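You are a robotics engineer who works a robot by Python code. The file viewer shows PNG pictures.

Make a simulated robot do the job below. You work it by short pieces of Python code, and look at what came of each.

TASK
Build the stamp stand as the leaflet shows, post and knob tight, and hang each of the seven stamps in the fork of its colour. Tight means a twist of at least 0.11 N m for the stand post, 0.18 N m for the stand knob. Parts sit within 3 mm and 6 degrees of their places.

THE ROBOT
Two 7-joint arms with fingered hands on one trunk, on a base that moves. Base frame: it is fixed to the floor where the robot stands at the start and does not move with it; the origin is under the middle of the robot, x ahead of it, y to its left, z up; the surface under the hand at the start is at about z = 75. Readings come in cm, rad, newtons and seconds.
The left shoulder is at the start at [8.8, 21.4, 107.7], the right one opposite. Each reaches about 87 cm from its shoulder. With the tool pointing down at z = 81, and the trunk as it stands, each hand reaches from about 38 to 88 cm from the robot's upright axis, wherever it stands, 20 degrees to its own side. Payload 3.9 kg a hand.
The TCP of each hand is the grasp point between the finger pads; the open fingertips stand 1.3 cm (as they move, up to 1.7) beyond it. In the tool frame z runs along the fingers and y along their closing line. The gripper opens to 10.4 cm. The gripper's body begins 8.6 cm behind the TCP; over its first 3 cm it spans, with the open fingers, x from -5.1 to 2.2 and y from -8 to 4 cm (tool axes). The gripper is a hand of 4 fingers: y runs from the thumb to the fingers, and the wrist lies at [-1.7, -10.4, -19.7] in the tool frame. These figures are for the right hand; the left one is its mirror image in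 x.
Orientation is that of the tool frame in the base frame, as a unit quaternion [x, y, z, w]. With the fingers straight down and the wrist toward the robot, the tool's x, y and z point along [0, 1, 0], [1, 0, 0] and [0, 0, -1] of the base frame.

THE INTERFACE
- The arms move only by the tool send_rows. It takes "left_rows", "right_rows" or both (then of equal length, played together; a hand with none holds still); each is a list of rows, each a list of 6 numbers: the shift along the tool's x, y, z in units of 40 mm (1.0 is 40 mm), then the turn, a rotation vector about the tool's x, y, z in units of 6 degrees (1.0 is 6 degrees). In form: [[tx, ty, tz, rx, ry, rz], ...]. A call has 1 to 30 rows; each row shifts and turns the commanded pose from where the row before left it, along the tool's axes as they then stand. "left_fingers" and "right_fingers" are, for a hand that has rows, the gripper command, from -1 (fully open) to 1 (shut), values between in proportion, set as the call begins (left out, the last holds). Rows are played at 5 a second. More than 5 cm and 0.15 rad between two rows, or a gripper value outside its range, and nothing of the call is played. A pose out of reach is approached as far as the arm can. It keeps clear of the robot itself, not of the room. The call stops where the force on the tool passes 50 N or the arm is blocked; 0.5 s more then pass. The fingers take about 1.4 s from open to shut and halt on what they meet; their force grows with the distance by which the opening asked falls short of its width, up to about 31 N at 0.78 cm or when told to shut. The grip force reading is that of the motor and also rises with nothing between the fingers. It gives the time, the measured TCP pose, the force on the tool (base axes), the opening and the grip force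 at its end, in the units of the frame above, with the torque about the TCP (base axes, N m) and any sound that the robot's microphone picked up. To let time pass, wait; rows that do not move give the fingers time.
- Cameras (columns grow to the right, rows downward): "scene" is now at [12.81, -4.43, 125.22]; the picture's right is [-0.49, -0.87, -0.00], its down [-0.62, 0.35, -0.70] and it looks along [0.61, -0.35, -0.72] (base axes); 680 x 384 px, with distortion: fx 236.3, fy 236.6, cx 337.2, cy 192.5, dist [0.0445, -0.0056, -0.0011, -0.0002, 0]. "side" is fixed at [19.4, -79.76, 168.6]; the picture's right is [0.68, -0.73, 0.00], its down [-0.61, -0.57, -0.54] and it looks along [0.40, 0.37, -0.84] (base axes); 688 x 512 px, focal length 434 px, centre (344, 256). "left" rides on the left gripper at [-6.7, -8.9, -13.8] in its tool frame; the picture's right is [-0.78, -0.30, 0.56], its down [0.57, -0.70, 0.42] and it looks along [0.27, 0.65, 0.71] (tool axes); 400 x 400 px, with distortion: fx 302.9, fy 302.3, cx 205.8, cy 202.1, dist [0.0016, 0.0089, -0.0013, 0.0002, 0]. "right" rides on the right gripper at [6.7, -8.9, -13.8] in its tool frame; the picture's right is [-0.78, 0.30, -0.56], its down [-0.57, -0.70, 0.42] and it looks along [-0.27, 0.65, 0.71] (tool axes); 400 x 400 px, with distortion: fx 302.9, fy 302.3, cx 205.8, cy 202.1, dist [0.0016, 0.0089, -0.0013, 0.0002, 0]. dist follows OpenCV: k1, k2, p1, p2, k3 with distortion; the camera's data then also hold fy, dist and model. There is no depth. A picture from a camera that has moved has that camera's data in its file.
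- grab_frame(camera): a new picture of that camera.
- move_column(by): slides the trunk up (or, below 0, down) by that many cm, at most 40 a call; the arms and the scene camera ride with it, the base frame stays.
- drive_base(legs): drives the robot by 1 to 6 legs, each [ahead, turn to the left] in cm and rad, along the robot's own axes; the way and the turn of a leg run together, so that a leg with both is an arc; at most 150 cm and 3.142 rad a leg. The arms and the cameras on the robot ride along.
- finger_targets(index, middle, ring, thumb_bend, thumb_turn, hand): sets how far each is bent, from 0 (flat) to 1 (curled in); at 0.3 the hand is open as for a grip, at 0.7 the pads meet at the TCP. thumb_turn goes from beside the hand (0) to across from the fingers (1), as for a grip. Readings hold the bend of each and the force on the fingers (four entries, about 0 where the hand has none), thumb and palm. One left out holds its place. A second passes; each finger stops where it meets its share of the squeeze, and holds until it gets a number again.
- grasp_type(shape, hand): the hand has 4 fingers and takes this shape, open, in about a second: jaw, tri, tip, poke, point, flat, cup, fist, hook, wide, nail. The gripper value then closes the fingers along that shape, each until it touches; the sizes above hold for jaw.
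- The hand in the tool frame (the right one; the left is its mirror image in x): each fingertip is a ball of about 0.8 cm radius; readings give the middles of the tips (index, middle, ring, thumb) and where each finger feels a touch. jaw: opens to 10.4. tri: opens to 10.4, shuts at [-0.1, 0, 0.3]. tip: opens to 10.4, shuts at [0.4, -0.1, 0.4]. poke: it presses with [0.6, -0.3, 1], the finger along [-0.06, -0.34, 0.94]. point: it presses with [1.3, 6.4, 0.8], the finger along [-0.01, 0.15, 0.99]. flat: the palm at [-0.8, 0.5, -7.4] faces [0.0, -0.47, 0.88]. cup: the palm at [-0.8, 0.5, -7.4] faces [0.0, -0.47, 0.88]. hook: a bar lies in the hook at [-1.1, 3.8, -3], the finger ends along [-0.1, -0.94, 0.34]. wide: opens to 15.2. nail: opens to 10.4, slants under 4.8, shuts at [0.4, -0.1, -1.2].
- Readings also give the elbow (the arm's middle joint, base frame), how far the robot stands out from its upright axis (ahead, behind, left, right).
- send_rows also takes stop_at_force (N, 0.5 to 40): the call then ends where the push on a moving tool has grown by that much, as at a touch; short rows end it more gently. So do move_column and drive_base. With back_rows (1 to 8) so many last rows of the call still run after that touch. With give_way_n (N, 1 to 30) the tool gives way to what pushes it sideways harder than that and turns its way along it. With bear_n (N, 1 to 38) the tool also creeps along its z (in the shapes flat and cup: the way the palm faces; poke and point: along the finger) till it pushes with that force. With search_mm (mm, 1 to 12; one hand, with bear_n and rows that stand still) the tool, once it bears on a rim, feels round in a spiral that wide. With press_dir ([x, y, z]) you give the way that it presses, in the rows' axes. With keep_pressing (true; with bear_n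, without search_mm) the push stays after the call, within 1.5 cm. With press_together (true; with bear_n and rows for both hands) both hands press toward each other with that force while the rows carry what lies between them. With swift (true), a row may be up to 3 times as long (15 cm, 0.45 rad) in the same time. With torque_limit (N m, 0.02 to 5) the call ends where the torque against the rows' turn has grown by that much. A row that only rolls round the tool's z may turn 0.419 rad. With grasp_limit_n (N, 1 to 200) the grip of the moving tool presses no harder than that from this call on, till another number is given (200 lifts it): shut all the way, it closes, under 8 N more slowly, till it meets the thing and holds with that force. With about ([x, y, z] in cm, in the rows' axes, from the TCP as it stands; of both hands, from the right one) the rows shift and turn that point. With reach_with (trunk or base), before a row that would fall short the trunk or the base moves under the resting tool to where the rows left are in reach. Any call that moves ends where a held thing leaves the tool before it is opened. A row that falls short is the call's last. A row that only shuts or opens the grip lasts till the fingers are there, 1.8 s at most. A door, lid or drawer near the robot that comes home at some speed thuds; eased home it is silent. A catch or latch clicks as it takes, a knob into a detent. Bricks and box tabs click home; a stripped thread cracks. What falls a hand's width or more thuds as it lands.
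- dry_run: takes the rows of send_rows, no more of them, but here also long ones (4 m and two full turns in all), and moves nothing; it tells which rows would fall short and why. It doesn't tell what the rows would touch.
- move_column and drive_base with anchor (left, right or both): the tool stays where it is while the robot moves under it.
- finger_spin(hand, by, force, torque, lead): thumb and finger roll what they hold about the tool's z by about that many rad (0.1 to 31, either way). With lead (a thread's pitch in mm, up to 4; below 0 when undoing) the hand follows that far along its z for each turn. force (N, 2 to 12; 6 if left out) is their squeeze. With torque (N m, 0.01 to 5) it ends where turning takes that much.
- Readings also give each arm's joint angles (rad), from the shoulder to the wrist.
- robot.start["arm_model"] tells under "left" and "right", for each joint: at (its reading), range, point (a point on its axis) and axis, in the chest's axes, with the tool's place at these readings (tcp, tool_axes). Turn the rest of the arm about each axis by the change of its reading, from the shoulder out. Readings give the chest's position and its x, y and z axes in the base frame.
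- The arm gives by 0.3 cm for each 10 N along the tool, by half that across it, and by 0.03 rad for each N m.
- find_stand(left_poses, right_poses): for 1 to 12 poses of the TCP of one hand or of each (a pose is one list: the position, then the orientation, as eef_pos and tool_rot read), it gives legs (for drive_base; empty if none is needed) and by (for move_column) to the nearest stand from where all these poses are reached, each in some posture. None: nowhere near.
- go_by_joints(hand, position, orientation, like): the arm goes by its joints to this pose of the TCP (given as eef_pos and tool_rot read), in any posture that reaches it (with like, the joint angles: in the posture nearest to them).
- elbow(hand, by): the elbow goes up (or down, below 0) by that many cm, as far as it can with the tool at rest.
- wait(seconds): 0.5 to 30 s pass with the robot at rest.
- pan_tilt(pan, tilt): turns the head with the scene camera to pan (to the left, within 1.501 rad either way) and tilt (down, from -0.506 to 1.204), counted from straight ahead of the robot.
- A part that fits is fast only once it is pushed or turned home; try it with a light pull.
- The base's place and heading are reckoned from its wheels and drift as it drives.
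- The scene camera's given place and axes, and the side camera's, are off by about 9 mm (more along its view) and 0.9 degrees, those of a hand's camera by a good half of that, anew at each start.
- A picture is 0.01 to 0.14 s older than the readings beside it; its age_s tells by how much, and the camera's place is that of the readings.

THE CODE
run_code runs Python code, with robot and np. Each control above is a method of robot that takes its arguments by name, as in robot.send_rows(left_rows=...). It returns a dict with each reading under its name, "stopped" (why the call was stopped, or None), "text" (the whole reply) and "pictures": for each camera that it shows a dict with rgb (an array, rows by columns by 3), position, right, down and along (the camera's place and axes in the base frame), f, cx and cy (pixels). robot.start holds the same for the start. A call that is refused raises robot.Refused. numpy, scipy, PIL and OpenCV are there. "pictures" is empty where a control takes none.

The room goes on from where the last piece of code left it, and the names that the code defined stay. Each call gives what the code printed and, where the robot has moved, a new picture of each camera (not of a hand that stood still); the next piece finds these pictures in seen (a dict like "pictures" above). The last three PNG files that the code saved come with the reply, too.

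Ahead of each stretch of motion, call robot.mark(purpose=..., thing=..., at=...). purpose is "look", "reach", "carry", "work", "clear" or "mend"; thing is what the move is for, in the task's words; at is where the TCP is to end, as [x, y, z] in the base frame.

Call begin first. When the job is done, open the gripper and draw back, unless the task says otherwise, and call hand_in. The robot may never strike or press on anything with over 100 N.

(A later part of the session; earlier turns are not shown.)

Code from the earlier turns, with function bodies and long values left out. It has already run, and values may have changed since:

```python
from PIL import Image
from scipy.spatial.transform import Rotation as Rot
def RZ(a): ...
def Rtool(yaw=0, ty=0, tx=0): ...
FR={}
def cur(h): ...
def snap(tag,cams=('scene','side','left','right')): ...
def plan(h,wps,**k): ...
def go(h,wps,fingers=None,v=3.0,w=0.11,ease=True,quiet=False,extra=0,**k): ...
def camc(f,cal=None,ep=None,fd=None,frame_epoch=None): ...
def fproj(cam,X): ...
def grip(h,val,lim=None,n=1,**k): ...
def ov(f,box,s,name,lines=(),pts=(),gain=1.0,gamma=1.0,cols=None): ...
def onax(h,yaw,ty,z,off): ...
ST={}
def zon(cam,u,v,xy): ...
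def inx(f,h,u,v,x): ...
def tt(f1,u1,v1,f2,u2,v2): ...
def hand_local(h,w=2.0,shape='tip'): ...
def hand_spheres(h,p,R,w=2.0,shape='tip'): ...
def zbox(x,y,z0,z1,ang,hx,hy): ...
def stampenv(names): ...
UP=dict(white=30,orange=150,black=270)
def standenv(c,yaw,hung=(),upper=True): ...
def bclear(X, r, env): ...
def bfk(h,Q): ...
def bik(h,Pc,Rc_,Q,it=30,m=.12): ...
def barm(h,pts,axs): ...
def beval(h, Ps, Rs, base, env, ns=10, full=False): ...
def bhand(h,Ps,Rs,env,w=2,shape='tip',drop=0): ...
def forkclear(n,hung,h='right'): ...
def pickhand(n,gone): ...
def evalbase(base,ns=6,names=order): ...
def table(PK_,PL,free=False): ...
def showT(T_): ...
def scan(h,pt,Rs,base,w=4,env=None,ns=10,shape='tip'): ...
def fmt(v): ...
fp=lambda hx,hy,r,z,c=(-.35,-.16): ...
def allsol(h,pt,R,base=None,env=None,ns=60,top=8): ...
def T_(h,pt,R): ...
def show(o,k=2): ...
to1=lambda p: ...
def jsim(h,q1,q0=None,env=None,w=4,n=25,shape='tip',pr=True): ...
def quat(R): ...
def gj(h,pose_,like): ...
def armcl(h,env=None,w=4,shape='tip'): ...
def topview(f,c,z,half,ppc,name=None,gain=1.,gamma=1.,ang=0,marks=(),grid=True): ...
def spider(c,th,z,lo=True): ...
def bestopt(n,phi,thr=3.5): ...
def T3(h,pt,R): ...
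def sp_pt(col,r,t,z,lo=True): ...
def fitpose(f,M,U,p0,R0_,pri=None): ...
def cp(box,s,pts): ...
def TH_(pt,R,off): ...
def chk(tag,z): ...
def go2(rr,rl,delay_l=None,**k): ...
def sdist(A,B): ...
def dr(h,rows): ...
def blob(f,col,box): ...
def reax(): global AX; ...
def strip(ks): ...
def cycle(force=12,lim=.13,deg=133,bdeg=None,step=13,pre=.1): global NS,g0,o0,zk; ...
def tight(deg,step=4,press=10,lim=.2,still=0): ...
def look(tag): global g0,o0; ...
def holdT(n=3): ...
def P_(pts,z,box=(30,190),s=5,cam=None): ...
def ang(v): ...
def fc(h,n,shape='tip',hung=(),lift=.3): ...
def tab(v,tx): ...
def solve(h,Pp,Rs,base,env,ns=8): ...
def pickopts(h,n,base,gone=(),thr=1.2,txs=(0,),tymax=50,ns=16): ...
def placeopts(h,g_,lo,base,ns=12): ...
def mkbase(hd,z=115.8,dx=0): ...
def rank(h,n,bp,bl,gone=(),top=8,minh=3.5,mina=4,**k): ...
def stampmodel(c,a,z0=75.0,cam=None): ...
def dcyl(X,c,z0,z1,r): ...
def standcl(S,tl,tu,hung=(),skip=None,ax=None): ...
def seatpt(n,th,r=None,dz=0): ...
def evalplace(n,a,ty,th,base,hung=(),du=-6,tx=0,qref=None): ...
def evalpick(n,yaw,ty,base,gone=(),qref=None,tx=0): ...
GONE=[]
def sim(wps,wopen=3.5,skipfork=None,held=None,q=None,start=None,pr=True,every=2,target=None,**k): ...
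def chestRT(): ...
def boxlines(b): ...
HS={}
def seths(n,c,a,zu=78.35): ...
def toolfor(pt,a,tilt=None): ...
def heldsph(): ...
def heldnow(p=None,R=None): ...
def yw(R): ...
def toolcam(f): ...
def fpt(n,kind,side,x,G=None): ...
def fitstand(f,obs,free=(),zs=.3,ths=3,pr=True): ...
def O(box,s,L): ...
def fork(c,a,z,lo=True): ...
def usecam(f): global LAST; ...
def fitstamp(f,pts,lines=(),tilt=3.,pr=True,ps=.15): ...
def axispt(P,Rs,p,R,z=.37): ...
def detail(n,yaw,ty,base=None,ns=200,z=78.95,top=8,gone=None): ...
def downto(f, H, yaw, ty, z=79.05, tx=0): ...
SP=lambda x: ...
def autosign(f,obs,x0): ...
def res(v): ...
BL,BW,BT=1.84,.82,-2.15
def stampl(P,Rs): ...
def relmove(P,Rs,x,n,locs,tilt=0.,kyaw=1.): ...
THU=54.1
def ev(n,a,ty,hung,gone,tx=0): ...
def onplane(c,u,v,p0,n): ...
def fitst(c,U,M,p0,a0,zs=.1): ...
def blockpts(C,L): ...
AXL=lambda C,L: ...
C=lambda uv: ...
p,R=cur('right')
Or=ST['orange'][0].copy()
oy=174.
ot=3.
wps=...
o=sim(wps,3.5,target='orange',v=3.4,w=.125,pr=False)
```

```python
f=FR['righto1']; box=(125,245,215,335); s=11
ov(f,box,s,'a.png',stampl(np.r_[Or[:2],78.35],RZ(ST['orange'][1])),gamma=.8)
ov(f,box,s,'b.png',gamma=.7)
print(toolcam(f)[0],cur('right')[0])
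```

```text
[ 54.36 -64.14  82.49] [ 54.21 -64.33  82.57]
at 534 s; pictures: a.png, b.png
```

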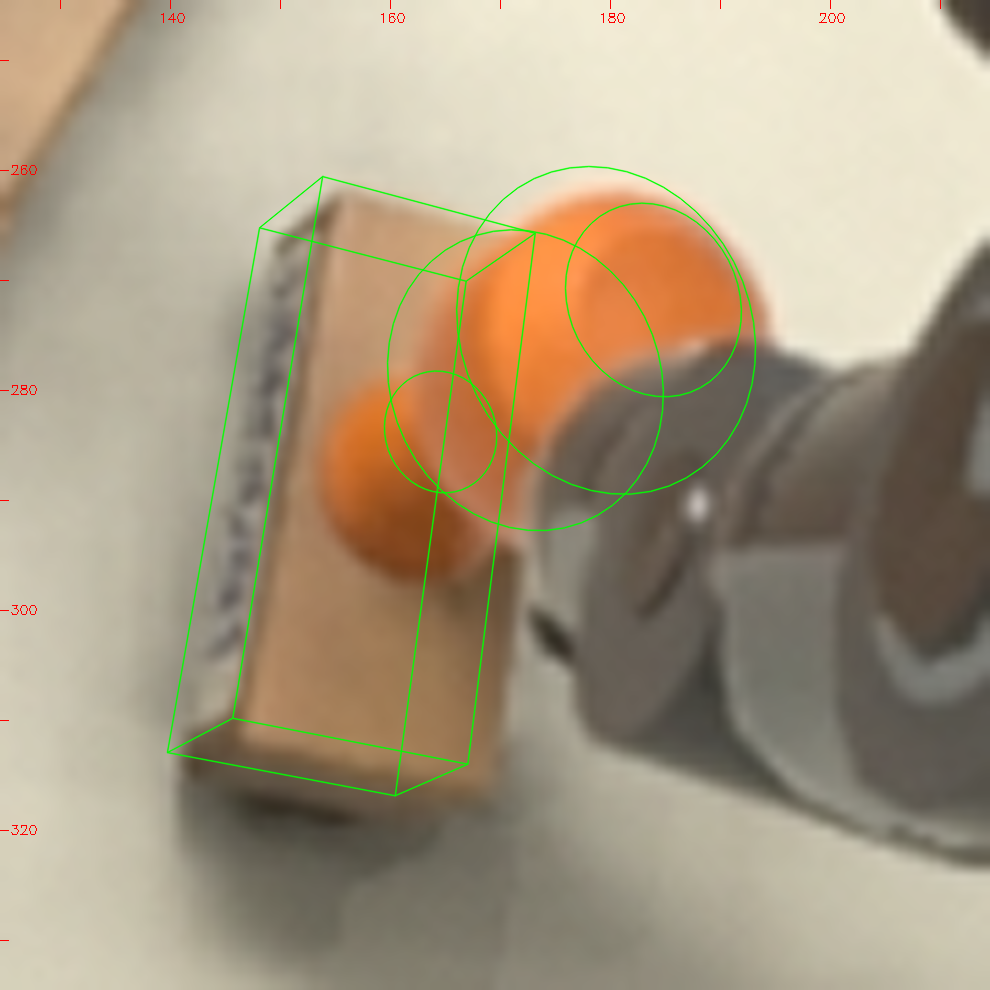

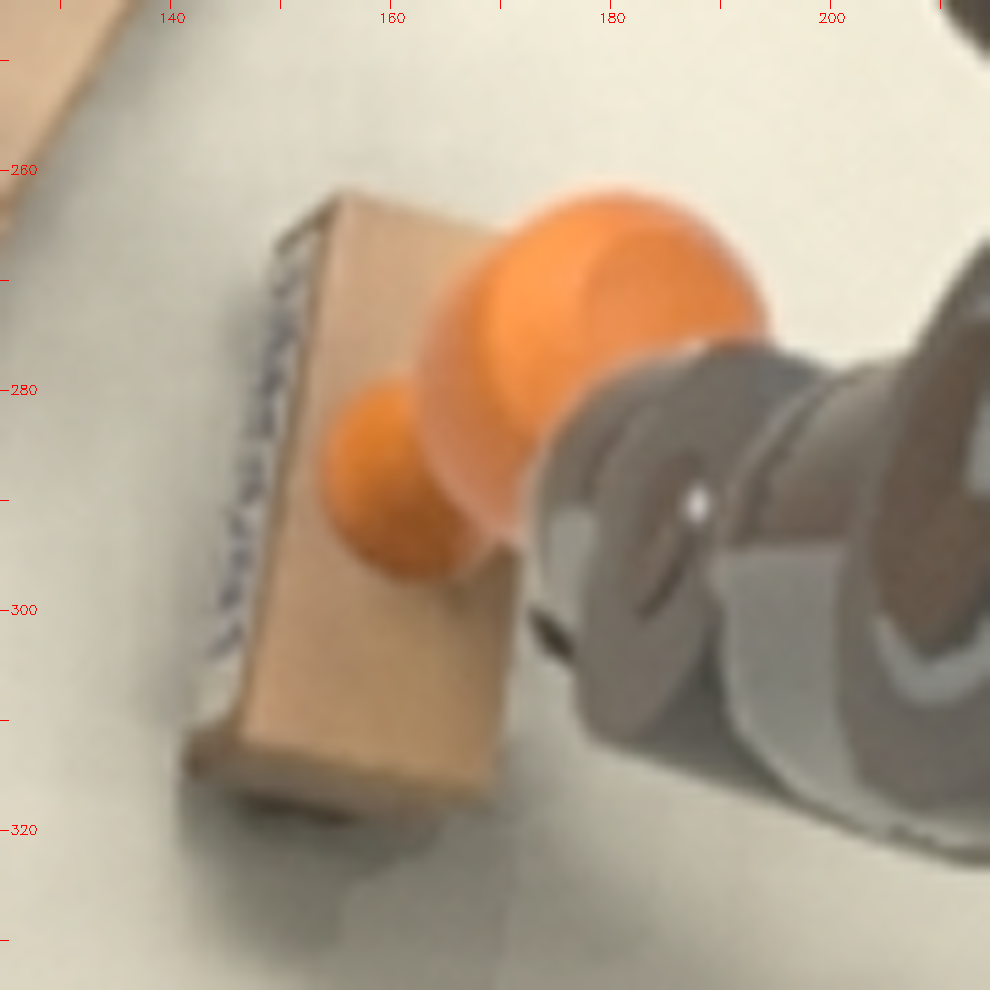

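```python
c=camc(f)
def automodel(c,U,zs,P,Rs):
    out=[]
    for u,z in zip(U,zs):
        if z>0: out.append((0,0,z)); continue
        C=np.array([(a*BL,b*BW,z) for a in (-1,1) for b in (-1,1)])
        out.append(C[np.argmin(np.linalg.norm(fproj(c,C@Rs.T+P)-u,axis=1))])
    return np.array(out)
U=cp(box,s,[(343,191),(240,738),(492,790),(276,245),(183,768),(667,318)]); zs=[BT,BT,BT,-3.35,-3.35,1.75]
Mo=automodel(c,U,zs,np.r_[Or[:2],78.35],RZ(9.6)); print(Mo)
v=fitst(c,U,Mo,Or,9.6)
ov(f,box,s,'a.png',stampl(v[:3],RZ(v[3])),gamma=.8)
t=downto(f,v[:3],v[3]+74+90,ot,z=79.05); print(t[0],yw(t[1]))
o=sim([t],2.9,target='orange',v=1.2,every=1)
```

```text
[[-1.84 -0.82 -2.15]
 [ 1.84 -0.82 -2.15]
 [ 1.84  0.82 -2.15]
 [-1.84 -0.82 -3.35]
 [ 1.84 -0.82 -3.35]
 [ 0.    0.    1.75]]
[ 54.64 -63.96  78.38   9.13] [-0.3  0.3  0.6 -0.1 -0.9 -0.5  0.  -0.  -0.2  0.2  0.6  0.2  0.1]
[ 54.49 -64.23  79.44] 173.13259160159254
[ 54.2 -64.3  82.2] [ 1.34  1.6  -2.1   1.24 -1.01  1.56  0.04] e0.0 arm 6.9 sill hand 2.8 tray st 46.2 forange 
[ 54.3 -64.3  81.5] [ 1.33  1.58 -2.1   1.23 -1.    1.55  0.04] e0.0 arm 7.0 sill hand 2.2 tray st 46.1 forange 
[ 54.4 -64.3  80.5] [ 1.3   1.56 -2.1   1.21 -0.99  1.53  0.03] e0.0 arm 7.2 sill hand 1.7 tray st 45.9 forange 
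[ 54.5 -64.2  79.8] [ 1.29  1.54 -2.11  1.19 -0.97  1.52  0.02] e0.0 arm 7.4 sill hand 1.5 tray st 45.8 forange 
[ 54.5 -64.2  79.4] [ 1.28  1.53 -2.11  1.18 -0.97  1.51  0.02] e0.0 arm 7.4 leaf hand 1.5 tray st 45.7 forange 
5 rows; max err 0.02 minq2 1.53 arm 6.9 sill hand 1.5 tray stand 45.7 forange obj 99.0
at 534 s; pictures: a.png
```

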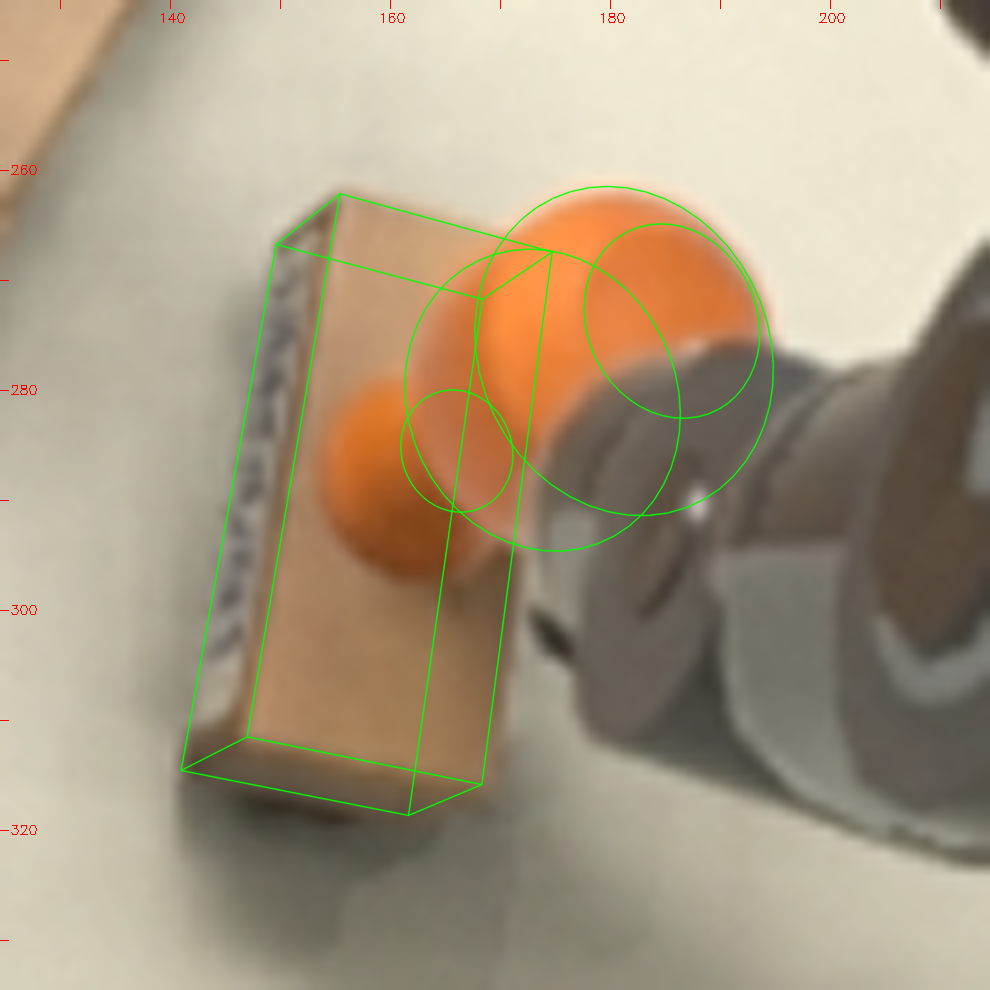

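```python
robot.mark(purpose='reach',thing='orange stamp',at=[float(a) for a in t[0]])
r=go('right',[t],fingers=.38,v=.9,stop_at_force=4)
snap('o2',('right',)); f=FR['righto2']; box=(120,190,240,310); s=8
ov(f,box,s,'a.png',stampl(v[:3],RZ(v[3])),gamma=.8)
pc,Rc=toolcam(f); print(pc, Rc.T@(v[:3]+[0,0,.7]-pc))
```

```text
right t 535.9 pos [ 54.57 -64.23  79.66] z [-0.011, -0.053, -0.999] yaw 173.7 F [0.3, 0.3, -0.8] T [-0.02, 0.0, 0.01] w 3.27 gf 0.1 stop None
   tips [[0.92, 2.38, 0.45], [-1.08, 2.34, 0.38], [-3.02, -0.65, -5.37], [-0.01, -2.57, 0.31]] ff [0.0, 0.0, 0.1, 0.0, 0.0, 0.0] q [1.276, 1.522, -2.094, 1.176, -0.974, 1.525, 0.019] chest [6.19, -21.1, 115.45]
[ 54.7  -63.96  79.51] [-0.03  0.05  0.43]
at 536 s; pictures: scene, right, side, a.png
```

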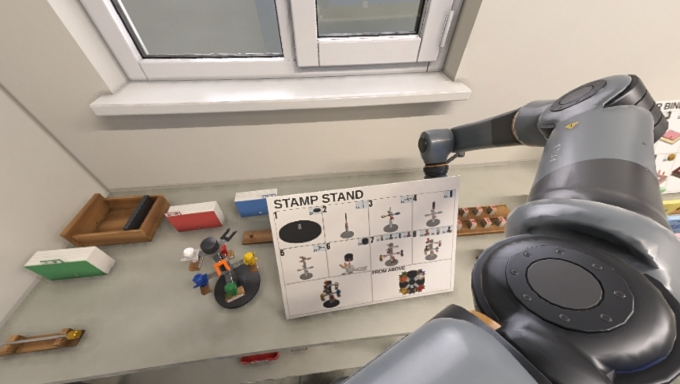

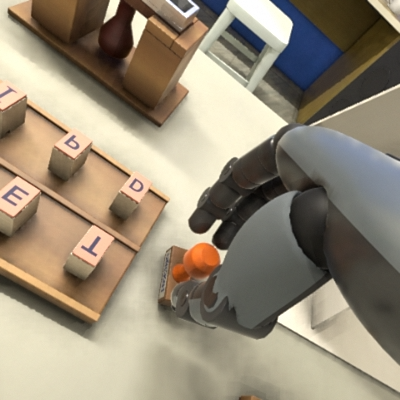

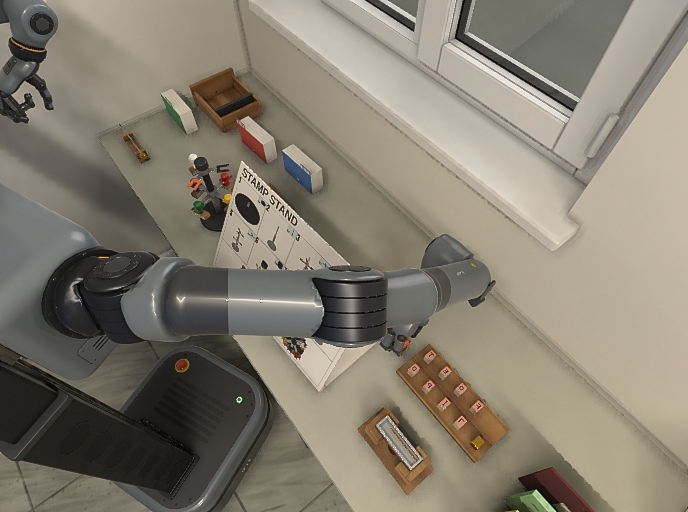

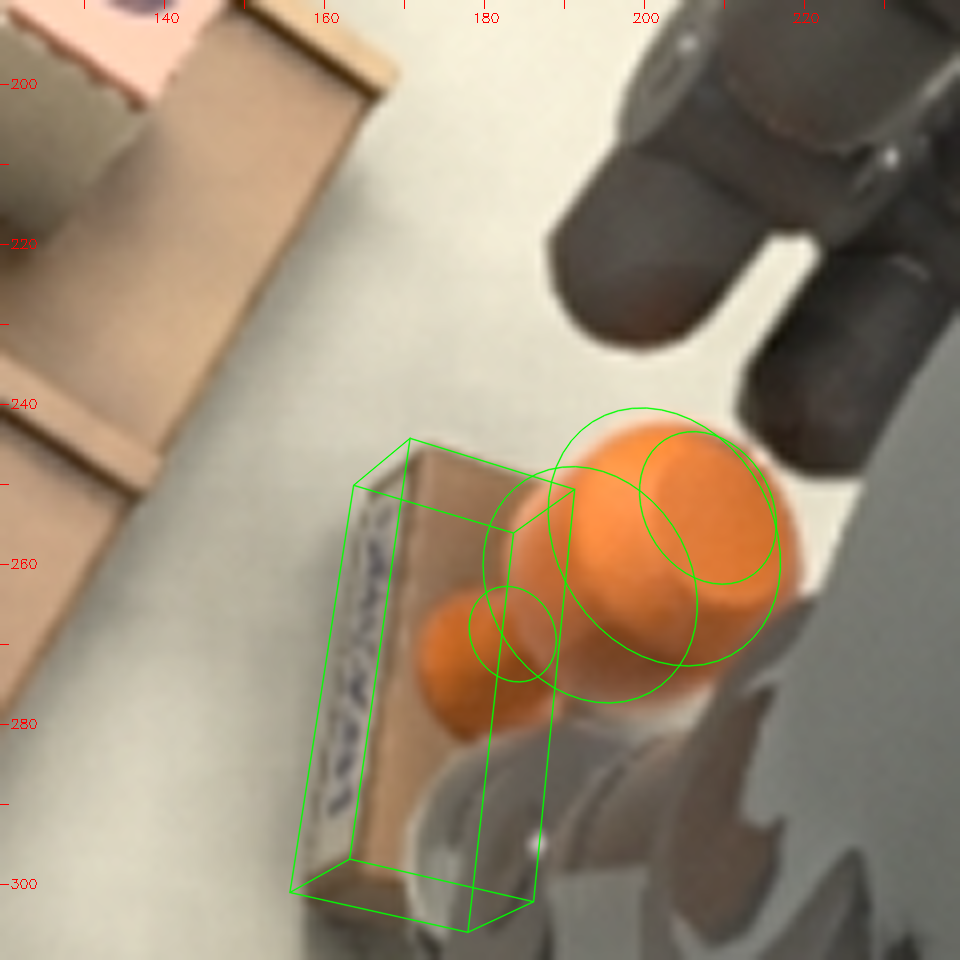

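```python
U=cp(box,s,[(424,451),(363,868),(304,902),(366,497),(724,520)]); zs=[BT,BT,-3.35,-3.35,1.75]
Mo=automodel(camc(f),U,zs,v[:3],RZ(v[3])); v2=fitst(camc(f),U,Mo,v,v[3])
print(Rc.T@(v2[:3]+[0,0,.7]-pc))
HS.update(n='orange',p=Rc.T@(v2[:3]-pc),R=Rc.T@RZ(v2[3])); print(HS)
r=grip('right',1,7.5,n=6)
snap('o3',('right',)); f=FR['righto3']
ov(f,box,s,'a.png',stampl(*heldnow(*toolcam(f))),gamma=.8)
ov(f,box,s,'b.png',gamma=.7)
```

```text
[ 54.66 -63.8   78.33   8.9 ] [-0.  -0.2  0.1  0.2 -0.1  0.   0.1 -0.1 -0.1  0.  -0.1]
[-0.19  0.05  0.47]
{'n': 'orange', 'p': array([-0.23,  0.05,  1.17]), 'R': array([[-0.26, -0.96,  0.05],
       [-0.96,  0.26,  0.01],
       [-0.02, -0.05, -1.  ]])}
right t 538.1 pos [ 54.57 -64.23  79.69] z [-0.011, -0.053, -0.999] yaw 173.6 F [0.2, -0.4, 0.6] T [0.0, 0.02, 0.02] w 1.28 gf 5.9 stop None
   tips [[0.81, 1.1, 0.33], [-1.11, 1.34, 0.46], [-3.01, -0.59, -6.16], [-0.03, -1.72, 0.36]] ff [3.2, 2.7, 0.0, 0.1, 5.5, 0.0] q [1.276, 1.522, -2.094, 1.176, -0.976, 1.525, 0.019] chest [6.18, -21.1, 115.45]
at 538 s; pictures: scene, right, side, a.png, b.png
```

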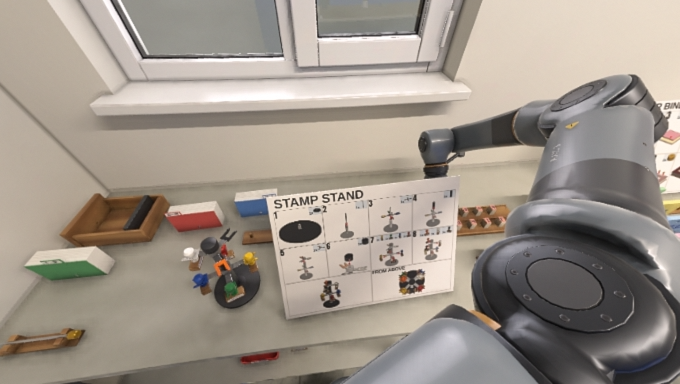

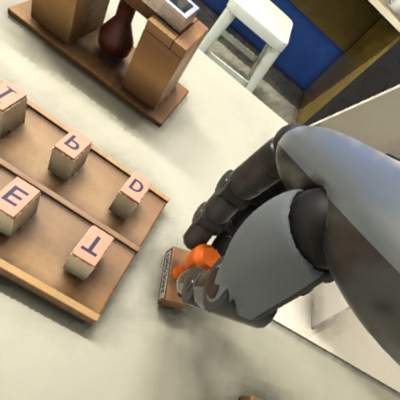

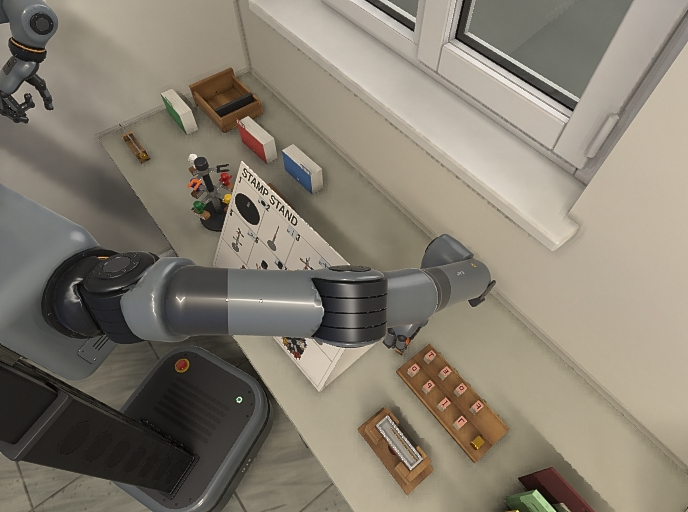

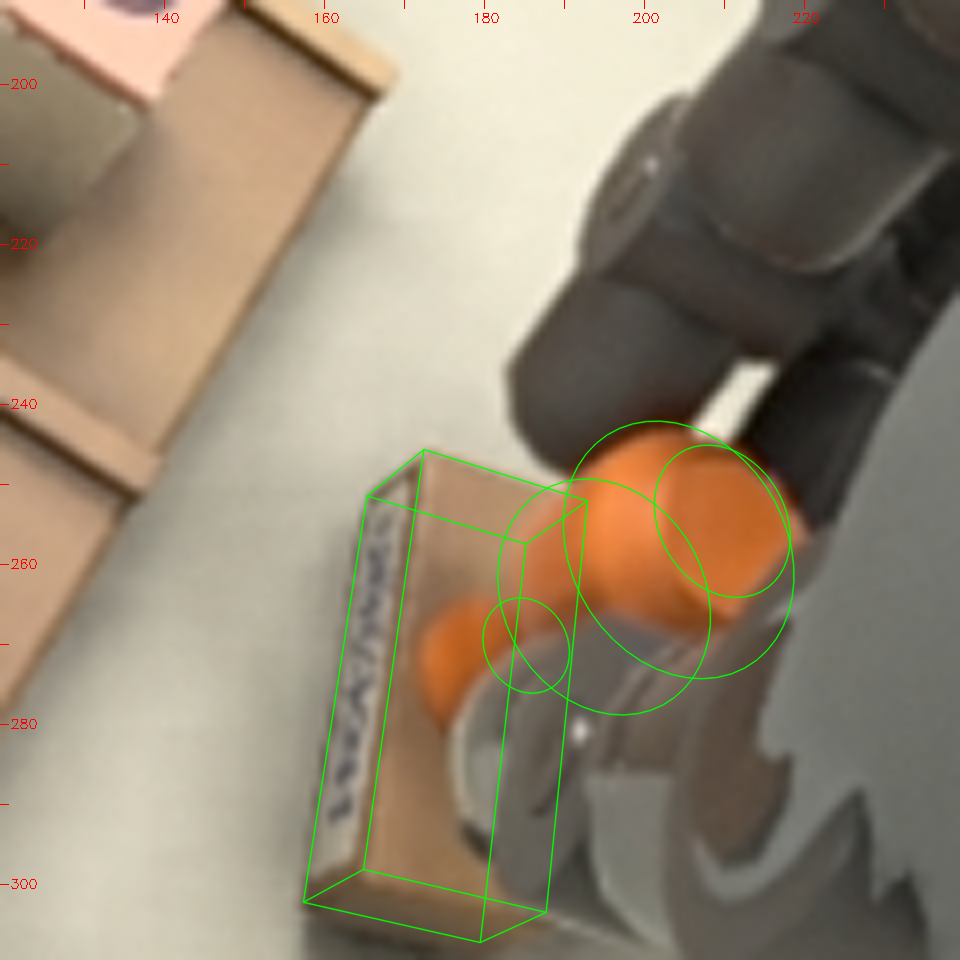

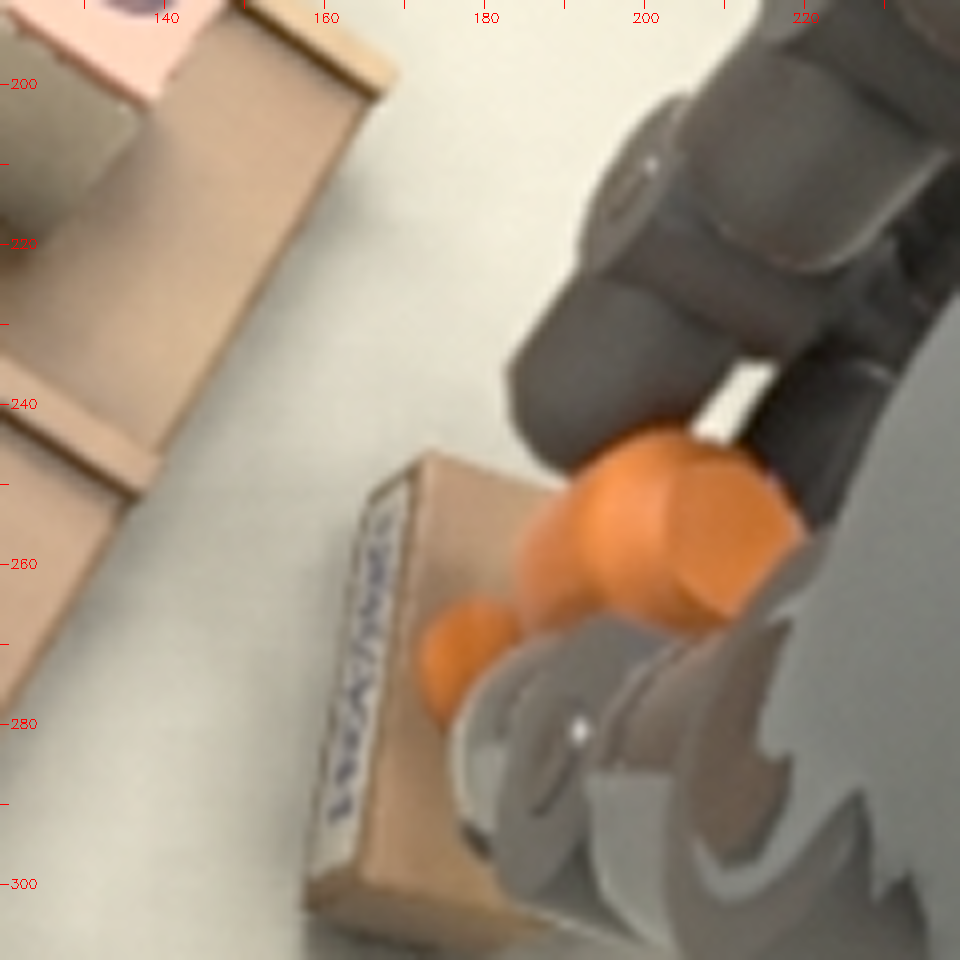

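```python
U=cp(box,s,[(429,452),(362,872),(304,903),(368,496),(737,535)]); zs=[BT,BT,-3.35,-3.35,1.75]
P,Rs=heldnow(*toolcam(f)); Mo=automodel(camc(f),U,zs,P,Rs)
P,Rs=fitstamp(f,list(zip(Mo,U))); pc,Rc=toolcam(f); HS.update(p=Rc.T@(P-pc),R=Rc.T@Rs); print(HS)
if 'orange' not in GONE: GONE.append('orange')
p,R=cur('right'); a0=np.degrees(np.arctan2(Rs[1,0],Rs[0,0])); da=(UP['orange']+THU-90)-a0; print(a0,da)
Rpre=RZ(da)@R; pre=(seatpt('orange',THU,7.9,.65)-Rpre@HS['p'],Rpre); print(pre[0],yw(Rpre)%360)
wps=[(p+[0,0,2.5],R),(p+[1.5,-.6,9],R),T3('right',[58.5,-62.5,98],Rtool(176,1)),T3('right',[57,-50,107.5],Rtool(180,0)),T3('right',[50,-33,108],Rtool(190,0)),T3('right',[43,-18,104],Rtool(212,2)),T3('right',[41,-11,99],Rtool(255,3)),(pre[0]+[-.8,-.5,1.5],RZ(-3)@Rpre),pre]
o=sim(wps,1.3,held=heldsph(),target='orange',v=3.2,w=.125,every=1)
rows=plan('right',wps,v=3.2,w=.125); print(len(rows))
```

```text
dP [ 0.04  0.08 -0.01] dR [-1.5  0.5 -0.3] sd [0.05 0.04 0.1 ] [0.5 0.5 0.6] res [-0.1 -0.1  0.6  0.2 -0.6  0.   0.3 -0.1 -0.3 -0.2]
{'n': 'orange', 'p': array([-0.31,  0.01,  1.17]), 'R': array([[-0.26, -0.97,  0.03],
       [-0.97,  0.26, -0.  ],
       [-0.01, -0.03, -1.  ]])}
8.623424028024859 105.47657597197514
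[43.18 -7.57 94.14] 279.0589544039691
[ 54.6 -64.2  80.7] [ 1.3   1.55 -2.09  1.2  -0.99  1.54  0.03] e0.0 arm 6.9 sill hand 1.9 tray st 45.8 forange obj 2.0 tray
[ 54.6 -64.3  82.9] [ 1.35  1.59 -2.09  1.23 -1.02  1.59  0.04] e0.0 arm 6.2 sill hand 3.4 tray st 46.2 forange obj 2.0 tray
[ 55.3 -64.6  86. ] [ 1.4   1.63 -2.07  1.23 -1.04  1.67  0.04] e0.0 arm 5.3 sill hand 5.2 leaf st 46.5 forange obj 3.1 tray
[ 56.2 -64.8  89. ] [ 1.46  1.64 -2.05  1.21 -1.07  1.74  0.03] e0.0 arm 4.4 sill hand 4.4 sill st 46.6 forange obj 5.7 tray
[ 57.1 -64.5  92.2] [ 1.51  1.66 -2.03  1.19 -1.09  1.82  0.02] e0.0 arm 4.2 sill hand 3.8 leaf st 46.8 forange obj 8.8 tray
[ 58.  -63.7  95.3] [ 1.57  1.66 -2.01  1.18 -1.1   1.9   0.02] e0.0 arm 5.2 sill hand 4.5 leaf st 46.9 forange obj 10.1 leaf
[ 58.5 -62.7  98. ] [ 1.62  1.66 -1.98  1.18 -1.11  1.96  0.03] e0.0 arm 7.0 sill hand 4.3 leaf st 46.9 forange obj 8.9 leaf
[ 58.4 -61.3 100.5] [ 1.84  1.66 -2.19  1.21 -1.07  1.98  0.04] e0.0 arm 8.9 wall hand 4.4 leaf st 47.3 forange obj 7.8 leaf
[ 58.2 -59.1 103. ] [ 2.09  1.62 -2.44  1.25 -0.99  1.98  0.07] e0.0 arm 9.3 wall hand 5.2 leaf st 47.6 forange obj 6.5 leaf
[ 57.9 -56.3 105.3] [ 2.23  1.59 -2.54  1.32 -0.94  1.98  0.13] e0.3 arm 9.9 wall hand 6.0 leaf st 45.9 fblack obj 5.6 leaf
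[ 57.5 -53.4 107. ] [ 2.29  1.58 -2.54  1.38 -0.9   1.98  0.21] e0.6 arm 10.5 wall hand 6.7 leaf st 43.8 fblack obj 5.1 leaf
[ 57.1 -50.5 107.8] [ 2.32  1.54 -2.54  1.43 -0.85  1.98  0.26] e0.3 arm 10.9 wall hand 6.9 leaf st 41.6 fblack obj 4.7 leaf
[ 56.4 -47.7 108. ] [ 2.32  1.51 -2.52  1.48 -0.81  1.97  0.3 ] e0.0 arm 11.5 wall hand 6.5 leaf st 39.3 fblack obj 4.0 leaf
[ 55.4 -44.8 108.1] [ 2.33  1.49 -2.5   1.55 -0.78  1.94  0.36] e0.0 arm 12.6 wall hand 5.9 leaf st 36.9 fblack obj 3.1 leaf
[ 54.1 -41.9 108.2] [ 2.34  1.46 -2.48  1.62 -0.74  1.9   0.41] e0.0 arm 14.0 wall hand 5.5 leaf st 34.6 fblack obj 2.3 leaf
[ 52.7 -38.9 108.3] [ 2.35  1.42 -2.45  1.68 -0.7   1.87  0.47] e0.0 arm 15.6 wall hand 5.4 leaf st 32.3 fblack obj 1.7 leaf
[ 51.3 -35.9 108.3] [ 2.35  1.37 -2.43  1.74 -0.65  1.82  0.51] e0.0 arm 17.3 wall hand 5.6 leaf st 30.1 fblack obj 1.8 leaf
[ 50.  -33.  108.3] [ 2.35  1.32 -2.39  1.77 -0.61  1.78  0.55] e0.0 arm 18.3 leaf hand 5.5 leaf st 28.0 fblack obj 1.9 leaf
[ 48.6 -30.  108.1] [ 2.35  1.24 -2.35  1.81 -0.57  1.75  0.56] e0.0 arm 17.7 leaf hand 5.6 leaf st 25.5 fblack obj 2.7 leaf
[ 47.1 -26.9 107.5] [ 2.34  1.14 -2.31  1.83 -0.54  1.7   0.57] e0.0 arm 17.0 leaf hand 6.0 leaf st 22.8 forange obj 4.0 leaf
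[ 45.6 -23.8 106.6] [ 2.32  1.04 -2.26  1.83 -0.51  1.66  0.57] e0.0 arm 16.1 leaf hand 6.7 leaf st 20.0 forange obj 5.1 leaf
[ 44.3 -21.  105.6] [ 2.3   0.95 -2.22  1.82 -0.49  1.63  0.57] e0.0 arm 15.5 leaf hand 7.5 leaf st 17.2 forange obj 6.1 leaf
[ 43.3 -18.8 104.7] [ 2.29  0.86 -2.18  1.8  -0.48  1.61  0.56] e0.0 arm 15.2 leaf hand 8.1 leaf st 15.0 forange obj 6.7 leaf
[ 42.7 -17.1 103.9] [ 2.27  0.78 -2.15  1.77 -0.5   1.61  0.51] e0.0 arm 15.4 leaf hand 8.5 leaf st 13.3 forange obj 7.0 leaf
[ 42.2 -15.7 103.1] [ 2.27  0.71 -2.11  1.75 -0.53  1.62  0.45] e0.0 arm 15.8 leaf hand 8.8 leaf st 11.9 forange obj 7.4 leaf
[ 41.8 -14.6 102.4] [ 2.26  0.64 -2.08  1.72 -0.57  1.63  0.39] e0.0 arm 16.4 leaf hand 9.2 leaf st 10.7 forange obj 7.8 forange
[ 41.5 -13.5 101.6] [ 2.26  0.59 -2.06  1.7  -0.61  1.64  0.32] e0.0 arm 17.1 leaf hand 9.6 leaf st 9.6 forange obj 6.8 forange
[ 41.2 -12.5 100.7] [ 2.25  0.53 -2.04  1.68 -0.66  1.64  0.25] e0.0 arm 17.7 leaf hand 9.4 leaf st 8.5 forange obj 5.9 forange
[ 41.1 -11.5  99.8] [ 2.25  0.48 -2.02  1.67 -0.71  1.64  0.18] e0.0 arm 18.3 leaf hand 9.2 leaf st 7.5 forange obj 5.0 forange
[ 41.1 -10.5  98.8] [ 2.25  0.43 -2.    1.64 -0.77  1.63  0.11] e0.0 arm 18.9 leaf hand 9.0 leaf st 6.5 forange obj 4.2 forange
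[41.5 -9.5 97.8] [ 2.24  0.38 -1.99  1.62 -0.83  1.63  0.03] e0.0 arm 19.2 leaf hand 8.6 leaf st 5.3 forange obj 3.2 forange
[42.  -8.5 96.4] [ 2.23  0.34 -1.99  1.59 -0.89  1.61 -0.06] e0.0 arm 19.3 leaf hand 7.9 leaf st 3.7 forange obj 2.1 forange
[42.7 -7.9 95.1] [ 2.21  0.3  -1.99  1.57 -0.94  1.59 -0.11] e0.0 arm 19.0 leaf hand 7.3 leaf st 2.2 forange obj 1.5 forange
[43.2 -7.6 94.1] [ 2.2   0.28 -2.    1.55 -0.96  1.57 -0.14] e0.0 arm 18.6 leaf hand 6.8 leaf st 1.2 forange obj 1.4 forange
34 rows; max err 0.59 minq2 0.28 arm 4.2 sill hand 1.9 tray stand 1.2 forange obj 1.4 forange
34
at 538 s; pictures: none, as the robot has not moved
```

```python
wps=[(p+[0,0,2.5],R),(p+[.6,-1.2,9],R),T3('right',[53.5,-66,98.5],Rtool(175,2)),T3('right',[47.5,-59,105.5],Rtool(177,2)),T3('right',[44,-44,106],Rtool(183,2)),T3('right',[43,-27,105],Rtool(200,2)),T3('right',[41.5,-14,101],Rtool(240,3)),(pre[0]+[-1.0,-.6,1.8],RZ(-4)@Rpre),pre]
o=sim(wps,1.3,held=heldsph(),target='orange',v=3.2,w=.125,every=1)
rows=plan('right',wps,v=3.2,w=.125); print(len(rows))
def dry(rows):
    # merge pairs so that the whole way fits in one dry run
    p_,R_=np.zeros(3),np.eye(3); T=[(p_,R_)]
    for r_ in rows:
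        p_=p_+R_@np.array(r_[:3]); R_=R_@Rot.from_rotvec(np.radians(6)*np.array(r_[3:])).as_matrix(); T.append((p_,R_))
    idx=np.unique(np.linspace(0,len(rows),min(30,len(rows))+1).round().astype(int))
    out=[list(T[a][1].T@(T[b][0]-T[a][0]))+list(Rot.from_matrix(T[a][1].T@T[b][1]).as_rotvec()/np.radians(6)) for a,b in zip(idx[:-1],idx[1:])]
    print(robot.dry_run(right_rows=[[float(a) for a in r_] for r_ in out])['text'][:600])
dry(rows)
```

```text
[ 54.6 -64.2  80.7] [ 1.3   1.55 -2.09  1.2  -0.99  1.55  0.03] e0.0 arm 6.9 sill hand 1.9 tray st 45.8 forange obj 2.0 tray
[ 54.6 -64.3  83. ] [ 1.35  1.59 -2.09  1.23 -1.02  1.59  0.04] e0.0 arm 6.2 sill hand 3.5 tray st 46.2 forange obj 1.9 tray
[ 55.  -64.9  86.1] [ 1.41  1.64 -2.07  1.23 -1.05  1.67  0.04] e0.0 arm 5.6 sill hand 4.9 leaf st 46.6 forange obj 3.0 tray
[ 55.2 -65.5  89.2] [ 1.46  1.68 -2.06  1.24 -1.08  1.74  0.03] e0.0 arm 5.3 sill hand 3.8 leaf st 46.9 forange obj 5.6 tray
[ 54.9 -65.8  92.6] [ 1.53  1.74 -2.03  1.27 -1.13  1.82  0.03] e0.0 arm 6.2 sill hand 2.4 leaf st 47.3 forange obj 8.8 tray
[ 54.3 -66.   95.9] [ 1.59  1.8  -2.    1.3  -1.17  1.91  0.03] e0.0 arm 8.2 sill hand 2.4 leaf st 47.7 forange obj 8.4 leaf
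[ 53.5 -66.1  98.7] [ 1.72  1.86 -2.05  1.33 -1.2   1.98  0.03] e0.0 arm 10.5 sill hand 2.4 leaf st 48.1 forange obj 7.1 leaf
[ 52.3 -65.3 101.2] [ 2.59  1.86 -2.54  1.35 -1.2   1.98  0.05] e1.5 arm 14.5 wall hand 2.5 leaf st 49.2 forange obj 5.3 leaf
[ 50.4 -63.4 103.6] [ 2.75  1.91 -2.54  1.46 -1.21  1.98  0.21] e26.9 arm 16.8 wall hand 2.6 leaf st 49.4 forange obj 3.1 leaf
[ 48.4 -60.8 105.4] [ 2.94  1.89 -2.54  1.51 -1.17  1.98  0.3 ] e9.5 arm 20.1 wall hand 3.0 leaf st 49.7 forange obj 0.1 leaf
[ 47.2 -58.3 105.9] [ 2.94  1.91 -2.54  1.64 -1.14  1.98  0.41] e8.2 arm 21.3 wall hand 3.2 leaf st 48.7 forange obj 0.2 leaf
[ 46.2 -55.5 106.1] [ 2.94  1.91 -2.54  1.72 -1.11  1.98  0.49] e8.3 arm 22.5 wall hand 3.7 leaf st 46.3 forange obj 1.3 leaf
[ 45.4 -52.4 106.2] [ 2.79  1.91 -2.54  1.84 -1.06  1.98  0.57] e4.3 arm 22.0 wall hand 4.4 leaf st 43.5 forange obj 2.4 leaf
[ 44.7 -49.1 106.3] [ 2.86  1.9  -2.54  1.91 -1.01  1.98  0.63] e2.6 arm 24.5 wall hand 5.2 leaf st 40.6 forange obj 3.3 leaf
[ 44.2 -45.7 106.3] [ 2.52  1.88 -2.54  2.   -0.95  1.98  0.69] e4.0 arm 15.6 leaf hand 5.8 leaf st 37.7 forange obj 4.1 leaf
[ 43.9 -42.5 106.3] [ 2.51  1.78 -2.53  2.03 -0.88  1.91  0.69] e0.0 arm 15.8 leaf hand 6.3 leaf st 35.0 forange obj 4.6 leaf
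[ 43.7 -39.2 106.3] [ 2.49  1.64 -2.52  2.05 -0.8   1.82  0.68] e0.0 arm 15.7 leaf hand 6.7 leaf st 32.2 forange obj 5.1 leaf
[ 43.5 -35.9 106.1] [ 2.46  1.5  -2.48  2.05 -0.72  1.74  0.67] e0.0 arm 15.6 leaf hand 7.0 leaf st 29.4 forange obj 5.5 leaf
[ 43.3 -32.6 105.9] [ 2.42  1.37 -2.43  2.04 -0.65  1.68  0.65] e0.0 arm 15.5 leaf hand 7.3 leaf st 26.6 forange obj 5.8 leaf
[ 43.2 -29.5 105.6] [ 2.39  1.25 -2.37  2.01 -0.6   1.64  0.64] e0.0 arm 15.3 leaf hand 7.6 leaf st 24.1 forange obj 6.1 leaf
[ 43.  -26.7 105.3] [ 2.36  1.14 -2.32  1.98 -0.56  1.61  0.62] e0.0 arm 15.2 leaf hand 7.8 leaf st 21.5 forange obj 6.0 gus0_6
[ 42.7 -24.  104.9] [ 2.34  1.03 -2.26  1.94 -0.55  1.61  0.56] e0.0 arm 15.1 leaf hand 8.2 leaf st 19.0 forange obj 6.2 gus0_6
[ 42.4 -21.4 104.2] [ 2.32  0.91 -2.2   1.89 -0.55  1.61  0.51] e0.0 arm 14.9 leaf hand 8.6 leaf st 16.5 forange obj 7.1 leaf
[ 42.  -18.9 103.5] [ 2.3   0.81 -2.15  1.84 -0.56  1.61  0.45] e0.0 arm 15.2 leaf hand 8.8 leaf st 14.2 forange obj 7.4 leaf
[ 41.8 -16.7 102.6] [ 2.28  0.71 -2.11  1.79 -0.58  1.62  0.39] e0.0 arm 15.7 leaf hand 8.9 leaf st 12.1 forange obj 7.5 leaf
[ 41.6 -14.8 101.8] [ 2.27  0.62 -2.08  1.74 -0.62  1.63  0.32] e0.0 arm 16.5 leaf hand 9.2 leaf st 10.3 forange obj 7.7 forange
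[ 41.6 -13.2 100.9] [ 2.26  0.55 -2.05  1.7  -0.66  1.64  0.25] e0.0 arm 17.2 leaf hand 9.0 leaf st 8.8 forange obj 6.2 forange
[ 41.6 -11.8 100. ] [ 2.25  0.49 -2.03  1.66 -0.71  1.64  0.17] e0.0 arm 18.0 leaf hand 8.8 leaf st 7.6 forange obj 5.0 forange
[ 41.7 -10.6  99.1] [ 2.25  0.44 -2.01  1.63 -0.76  1.64  0.1 ] e0.0 arm 18.6 leaf hand 8.6 leaf st 6.5 forange obj 3.9 forange
[41.9 -9.5 98. ] [ 2.24  0.38 -2.    1.61 -0.82  1.63  0.02] e0.0 arm 19.0 leaf hand 8.3 leaf st 5.3 forange obj 3.0 forange
[42.1 -8.5 96.5] [ 2.23  0.34 -1.99  1.59 -0.89  1.61 -0.06] e0.0 arm 19.3 leaf hand 7.9 leaf st 3.8 forange obj 2.1 forange
[42.6 -7.8 95.1] [ 2.22  0.3  -1.99  1.57 -0.93  1.59 -0.11] e0.0 arm 19.0 leaf hand 7.4 leaf st 2.3 forange obj 1.5 forange
[43.2 -7.6 94.1] [ 2.2   0.28 -2.    1.55 -0.96  1.57 -0.14] e0.0 arm 18.6 leaf hand 6.8 leaf st 1.2 forange obj 1.4 forange
33 rows; max err 26.87 minq2 0.28 arm 5.3 sill hand 1.9 tray stand 1.2 forange obj 0.1 leaf
33
right hand would fall short: row 8, 9, 10, 11, 12, 13, 14, 15, 16 (row 8: joint 3, 6 at its end (1 is at the shoulder); short by 3.8 cm and 0.017 rad; another posture of the arm reaches the last pose; with reach_with the robot looks for a place from which the rows are in reach)
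right fingertips at the last pose, as now bent (base frame): [[44.4, -8.4, 93.8], [42.6, -8.9, 93.6], [40.0, -7.4, 100.1], [43.1, -5.8, 93.8]]
at 538 s; pictures: scene, side
```

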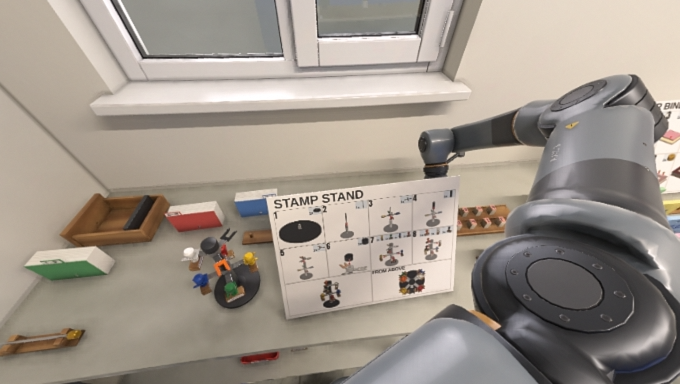

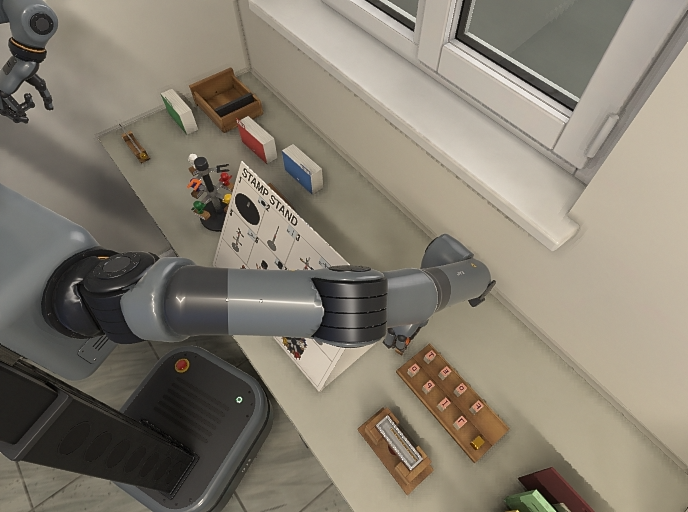

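```python
wps=[(p+[0,0,2.5],R),(p+[1.2,-.6,9],R),T3('right',[58,-62.5,96.5],Rtool(175,1)),T3('right',[60,-45,103.5],Rtool(178,-2)),T3('right',[58.5,-29,106.5],Rtool(188,-2)),T3('right',[51,-15.5,107],Rtool(212,0)),T3('right',[43.5,-10.5,102],Rtool(250,3)),(pre[0]+[-.9,-.6,2.2],RZ(-5)@Rpre),pre]
o=sim(wps,1.3,held=heldsph(),target='orange',v=3.3,w=.13,every=1)
rows=plan('right',wps,v=3.3,w=.13); print(len(rows)); dry(rows)
```

```text
[ 54.6 -64.2  80.8] [ 1.3   1.55 -2.09  1.2  -0.99  1.55  0.03] e0.0 arm 6.9 sill hand 1.9 tray st 45.9 forange obj 2.0 tray
[ 54.6 -64.3  83.1] [ 1.35  1.59 -2.09  1.23 -1.02  1.59  0.04] e0.0 arm 6.2 sill hand 3.5 tray st 46.2 forange obj 2.0 tray
[ 55.2 -64.6  86.3] [ 1.41  1.63 -2.07  1.23 -1.05  1.67  0.04] e0.0 arm 5.4 sill hand 4.9 leaf st 46.5 forange obj 3.3 tray
[ 56.  -64.8  89.5] [ 1.47  1.66 -2.05  1.22 -1.07  1.75  0.04] e0.0 arm 4.6 sill hand 4.1 leaf st 46.7 forange obj 6.1 tray
[ 56.9 -64.2  92.9] [ 1.53  1.67 -2.03  1.21 -1.09  1.84  0.04] e0.0 arm 4.7 sill hand 3.4 leaf st 46.9 forange obj 9.6 tray
[ 57.7 -63.1  95.9] [ 1.58  1.68 -2.    1.2  -1.1   1.91  0.05] e0.0 arm 5.9 sill hand 4.0 leaf st 47.0 forange obj 9.3 leaf
[ 58.3 -61.7  97.9] [ 1.62  1.67 -1.98  1.21 -1.09  1.95  0.07] e0.0 arm 7.1 sill hand 3.8 leaf st 47.0 forange obj 8.5 leaf
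[ 58.8 -59.3  99.4] [ 1.66  1.65 -1.97  1.23 -1.07  1.98  0.12] e0.0 arm 8.2 sill hand 4.2 leaf st 46.9 forange obj 8.1 leaf
[ 59.2 -56.3 100.7] [ 1.75  1.61 -2.03  1.26 -1.02  1.98  0.17] e0.0 arm 8.3 wall hand 4.8 leaf st 44.5 fblack obj 8.0 leaf
[ 59.6 -52.8 101.9] [ 1.78  1.57 -2.03  1.3  -0.96  1.98  0.25] e0.0 arm 8.0 wall hand 5.4 leaf st 41.5 fblack obj 7.6 leaf
[ 59.9 -49.1 102.8] [ 1.8   1.53 -2.01  1.32 -0.91  1.97  0.32] e0.0 arm 7.9 wall hand 5.8 leaf st 38.5 fblack obj 7.1 leaf
[ 60.  -45.7 103.7] [ 1.81  1.48 -1.99  1.34 -0.87  1.96  0.39] e0.0 arm 7.9 wall hand 5.9 leaf st 35.7 fblack obj 6.7 leaf
[ 59.9 -42.6 104.5] [ 1.83  1.42 -1.98  1.36 -0.83  1.95  0.43] e0.0 arm 8.2 wall hand 6.0 leaf st 33.2 fblack obj 6.2 leaf
[ 59.8 -39.3 105.3] [ 1.84  1.37 -1.96  1.37 -0.8   1.95  0.48] e0.0 arm 8.6 wall hand 6.1 leaf st 30.8 fblack obj 5.7 leaf
[ 59.5 -36.  105.9] [ 1.86  1.3  -1.94  1.38 -0.77  1.94  0.51] e0.0 arm 9.1 wall hand 6.1 leaf st 28.5 fblack obj 5.1 leaf
[ 59.1 -32.8 106.5] [ 1.87  1.23 -1.92  1.37 -0.74  1.93  0.55] e0.0 arm 9.8 wall hand 6.0 leaf st 26.2 fblack obj 4.5 leaf
[ 58.6 -29.6 106.8] [ 1.88  1.16 -1.9   1.36 -0.71  1.92  0.58] e0.0 arm 10.6 wall hand 5.7 leaf st 23.8 fblack obj 3.8 leaf
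[ 57.8 -26.5 107. ] [ 1.89  1.08 -1.88  1.35 -0.71  1.92  0.58] e0.0 arm 11.9 wall hand 5.2 leaf st 21.4 fblack obj 2.9 leaf
[ 56.3 -23.2 107.1] [ 1.91  0.99 -1.86  1.36 -0.7   1.92  0.58] e0.0 arm 14.1 wall hand 4.5 leaf st 19.1 fblack obj 1.5 leaf
[ 54.5 -20.  107.3] [ 1.92  0.91 -1.84  1.37 -0.69  1.92  0.58] e0.0 arm 16.7 wall hand 4.3 leaf st 17.3 knob obj 0.6 leaf
[ 52.6 -17.3 107.3] [ 1.94  0.84 -1.82  1.38 -0.69  1.91  0.58] e0.0 arm 17.8 leaf hand 4.5 leaf st 15.3 knob obj 0.9 leaf
[ 50.9 -15.4 107.3] [ 1.96  0.78 -1.8   1.39 -0.7   1.92  0.56] e0.0 arm 18.1 leaf hand 5.1 leaf st 14.0 knob obj 2.8 leaf
[ 49.2 -14.1 107. ] [ 1.98  0.73 -1.78  1.41 -0.73  1.93  0.51] e0.0 arm 18.3 leaf hand 6.2 leaf st 12.8 knob obj 4.5 leaf
[ 47.5 -13.1 106.2] [ 1.99  0.68 -1.77  1.45 -0.77  1.92  0.46] e0.0 arm 18.4 leaf hand 7.1 leaf st 11.6 knob obj 5.8 leaf
[ 45.9 -12.2 105. ] [ 2.    0.63 -1.75  1.49 -0.81  1.91  0.41] e0.0 arm 18.6 leaf hand 8.0 leaf st 10.4 knob obj 6.8 leaf
[ 44.5 -11.4 103.7] [ 2.    0.58 -1.74  1.52 -0.86  1.89  0.36] e0.0 arm 18.9 leaf hand 8.6 leaf st 9.4 knob obj 6.8 forange
[ 43.6 -10.6 102.4] [ 2.01  0.53 -1.74  1.53 -0.92  1.88  0.3 ] e0.0 arm 19.2 leaf hand 8.9 leaf st 8.5 knob obj 5.5 forange
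[ 43.   -9.8 100.9] [ 2.    0.49 -1.73  1.54 -0.98  1.87  0.22] e0.0 arm 19.4 leaf hand 8.9 leaf st 7.6 knob obj 4.3 forange
[42.5 -9.1 99.1] [ 2.    0.44 -1.73  1.55 -1.04  1.84  0.14] e0.0 arm 19.3 leaf hand 8.6 leaf st 6.0 forange obj 3.0 forange
[42.3 -8.4 97. ] [ 1.99  0.39 -1.74  1.56 -1.12  1.81  0.06] e0.0 arm 18.6 leaf hand 8.1 leaf st 4.1 forange obj 1.9 forange
[42.7 -7.8 95.2] [ 1.97  0.36 -1.76  1.55 -1.17  1.78  0.  ] e0.0 arm 17.8 leaf hand 7.4 leaf st 2.3 forange obj 1.4 forange
[43.2 -7.6 94.1] [ 1.96  0.34 -1.77  1.54 -1.2   1.77 -0.03] e0.0 arm 17.2 leaf hand 6.8 leaf st 1.2 forange obj 1.4 forange
32 rows; max err 0.02 minq2 0.34 arm 4.6 sill hand 1.9 tray stand 1.2 forange obj 0.6 leaf
32
every row is in reach
right fingertips at the last pose, as now bent (base frame): [[44.4, -8.4, 93.7], [42.5, -8.9, 93.6], [40.0, -7.4, 100.1], [43.0, -5.8, 93.8]]
at 538 s; pictures: scene, side
```

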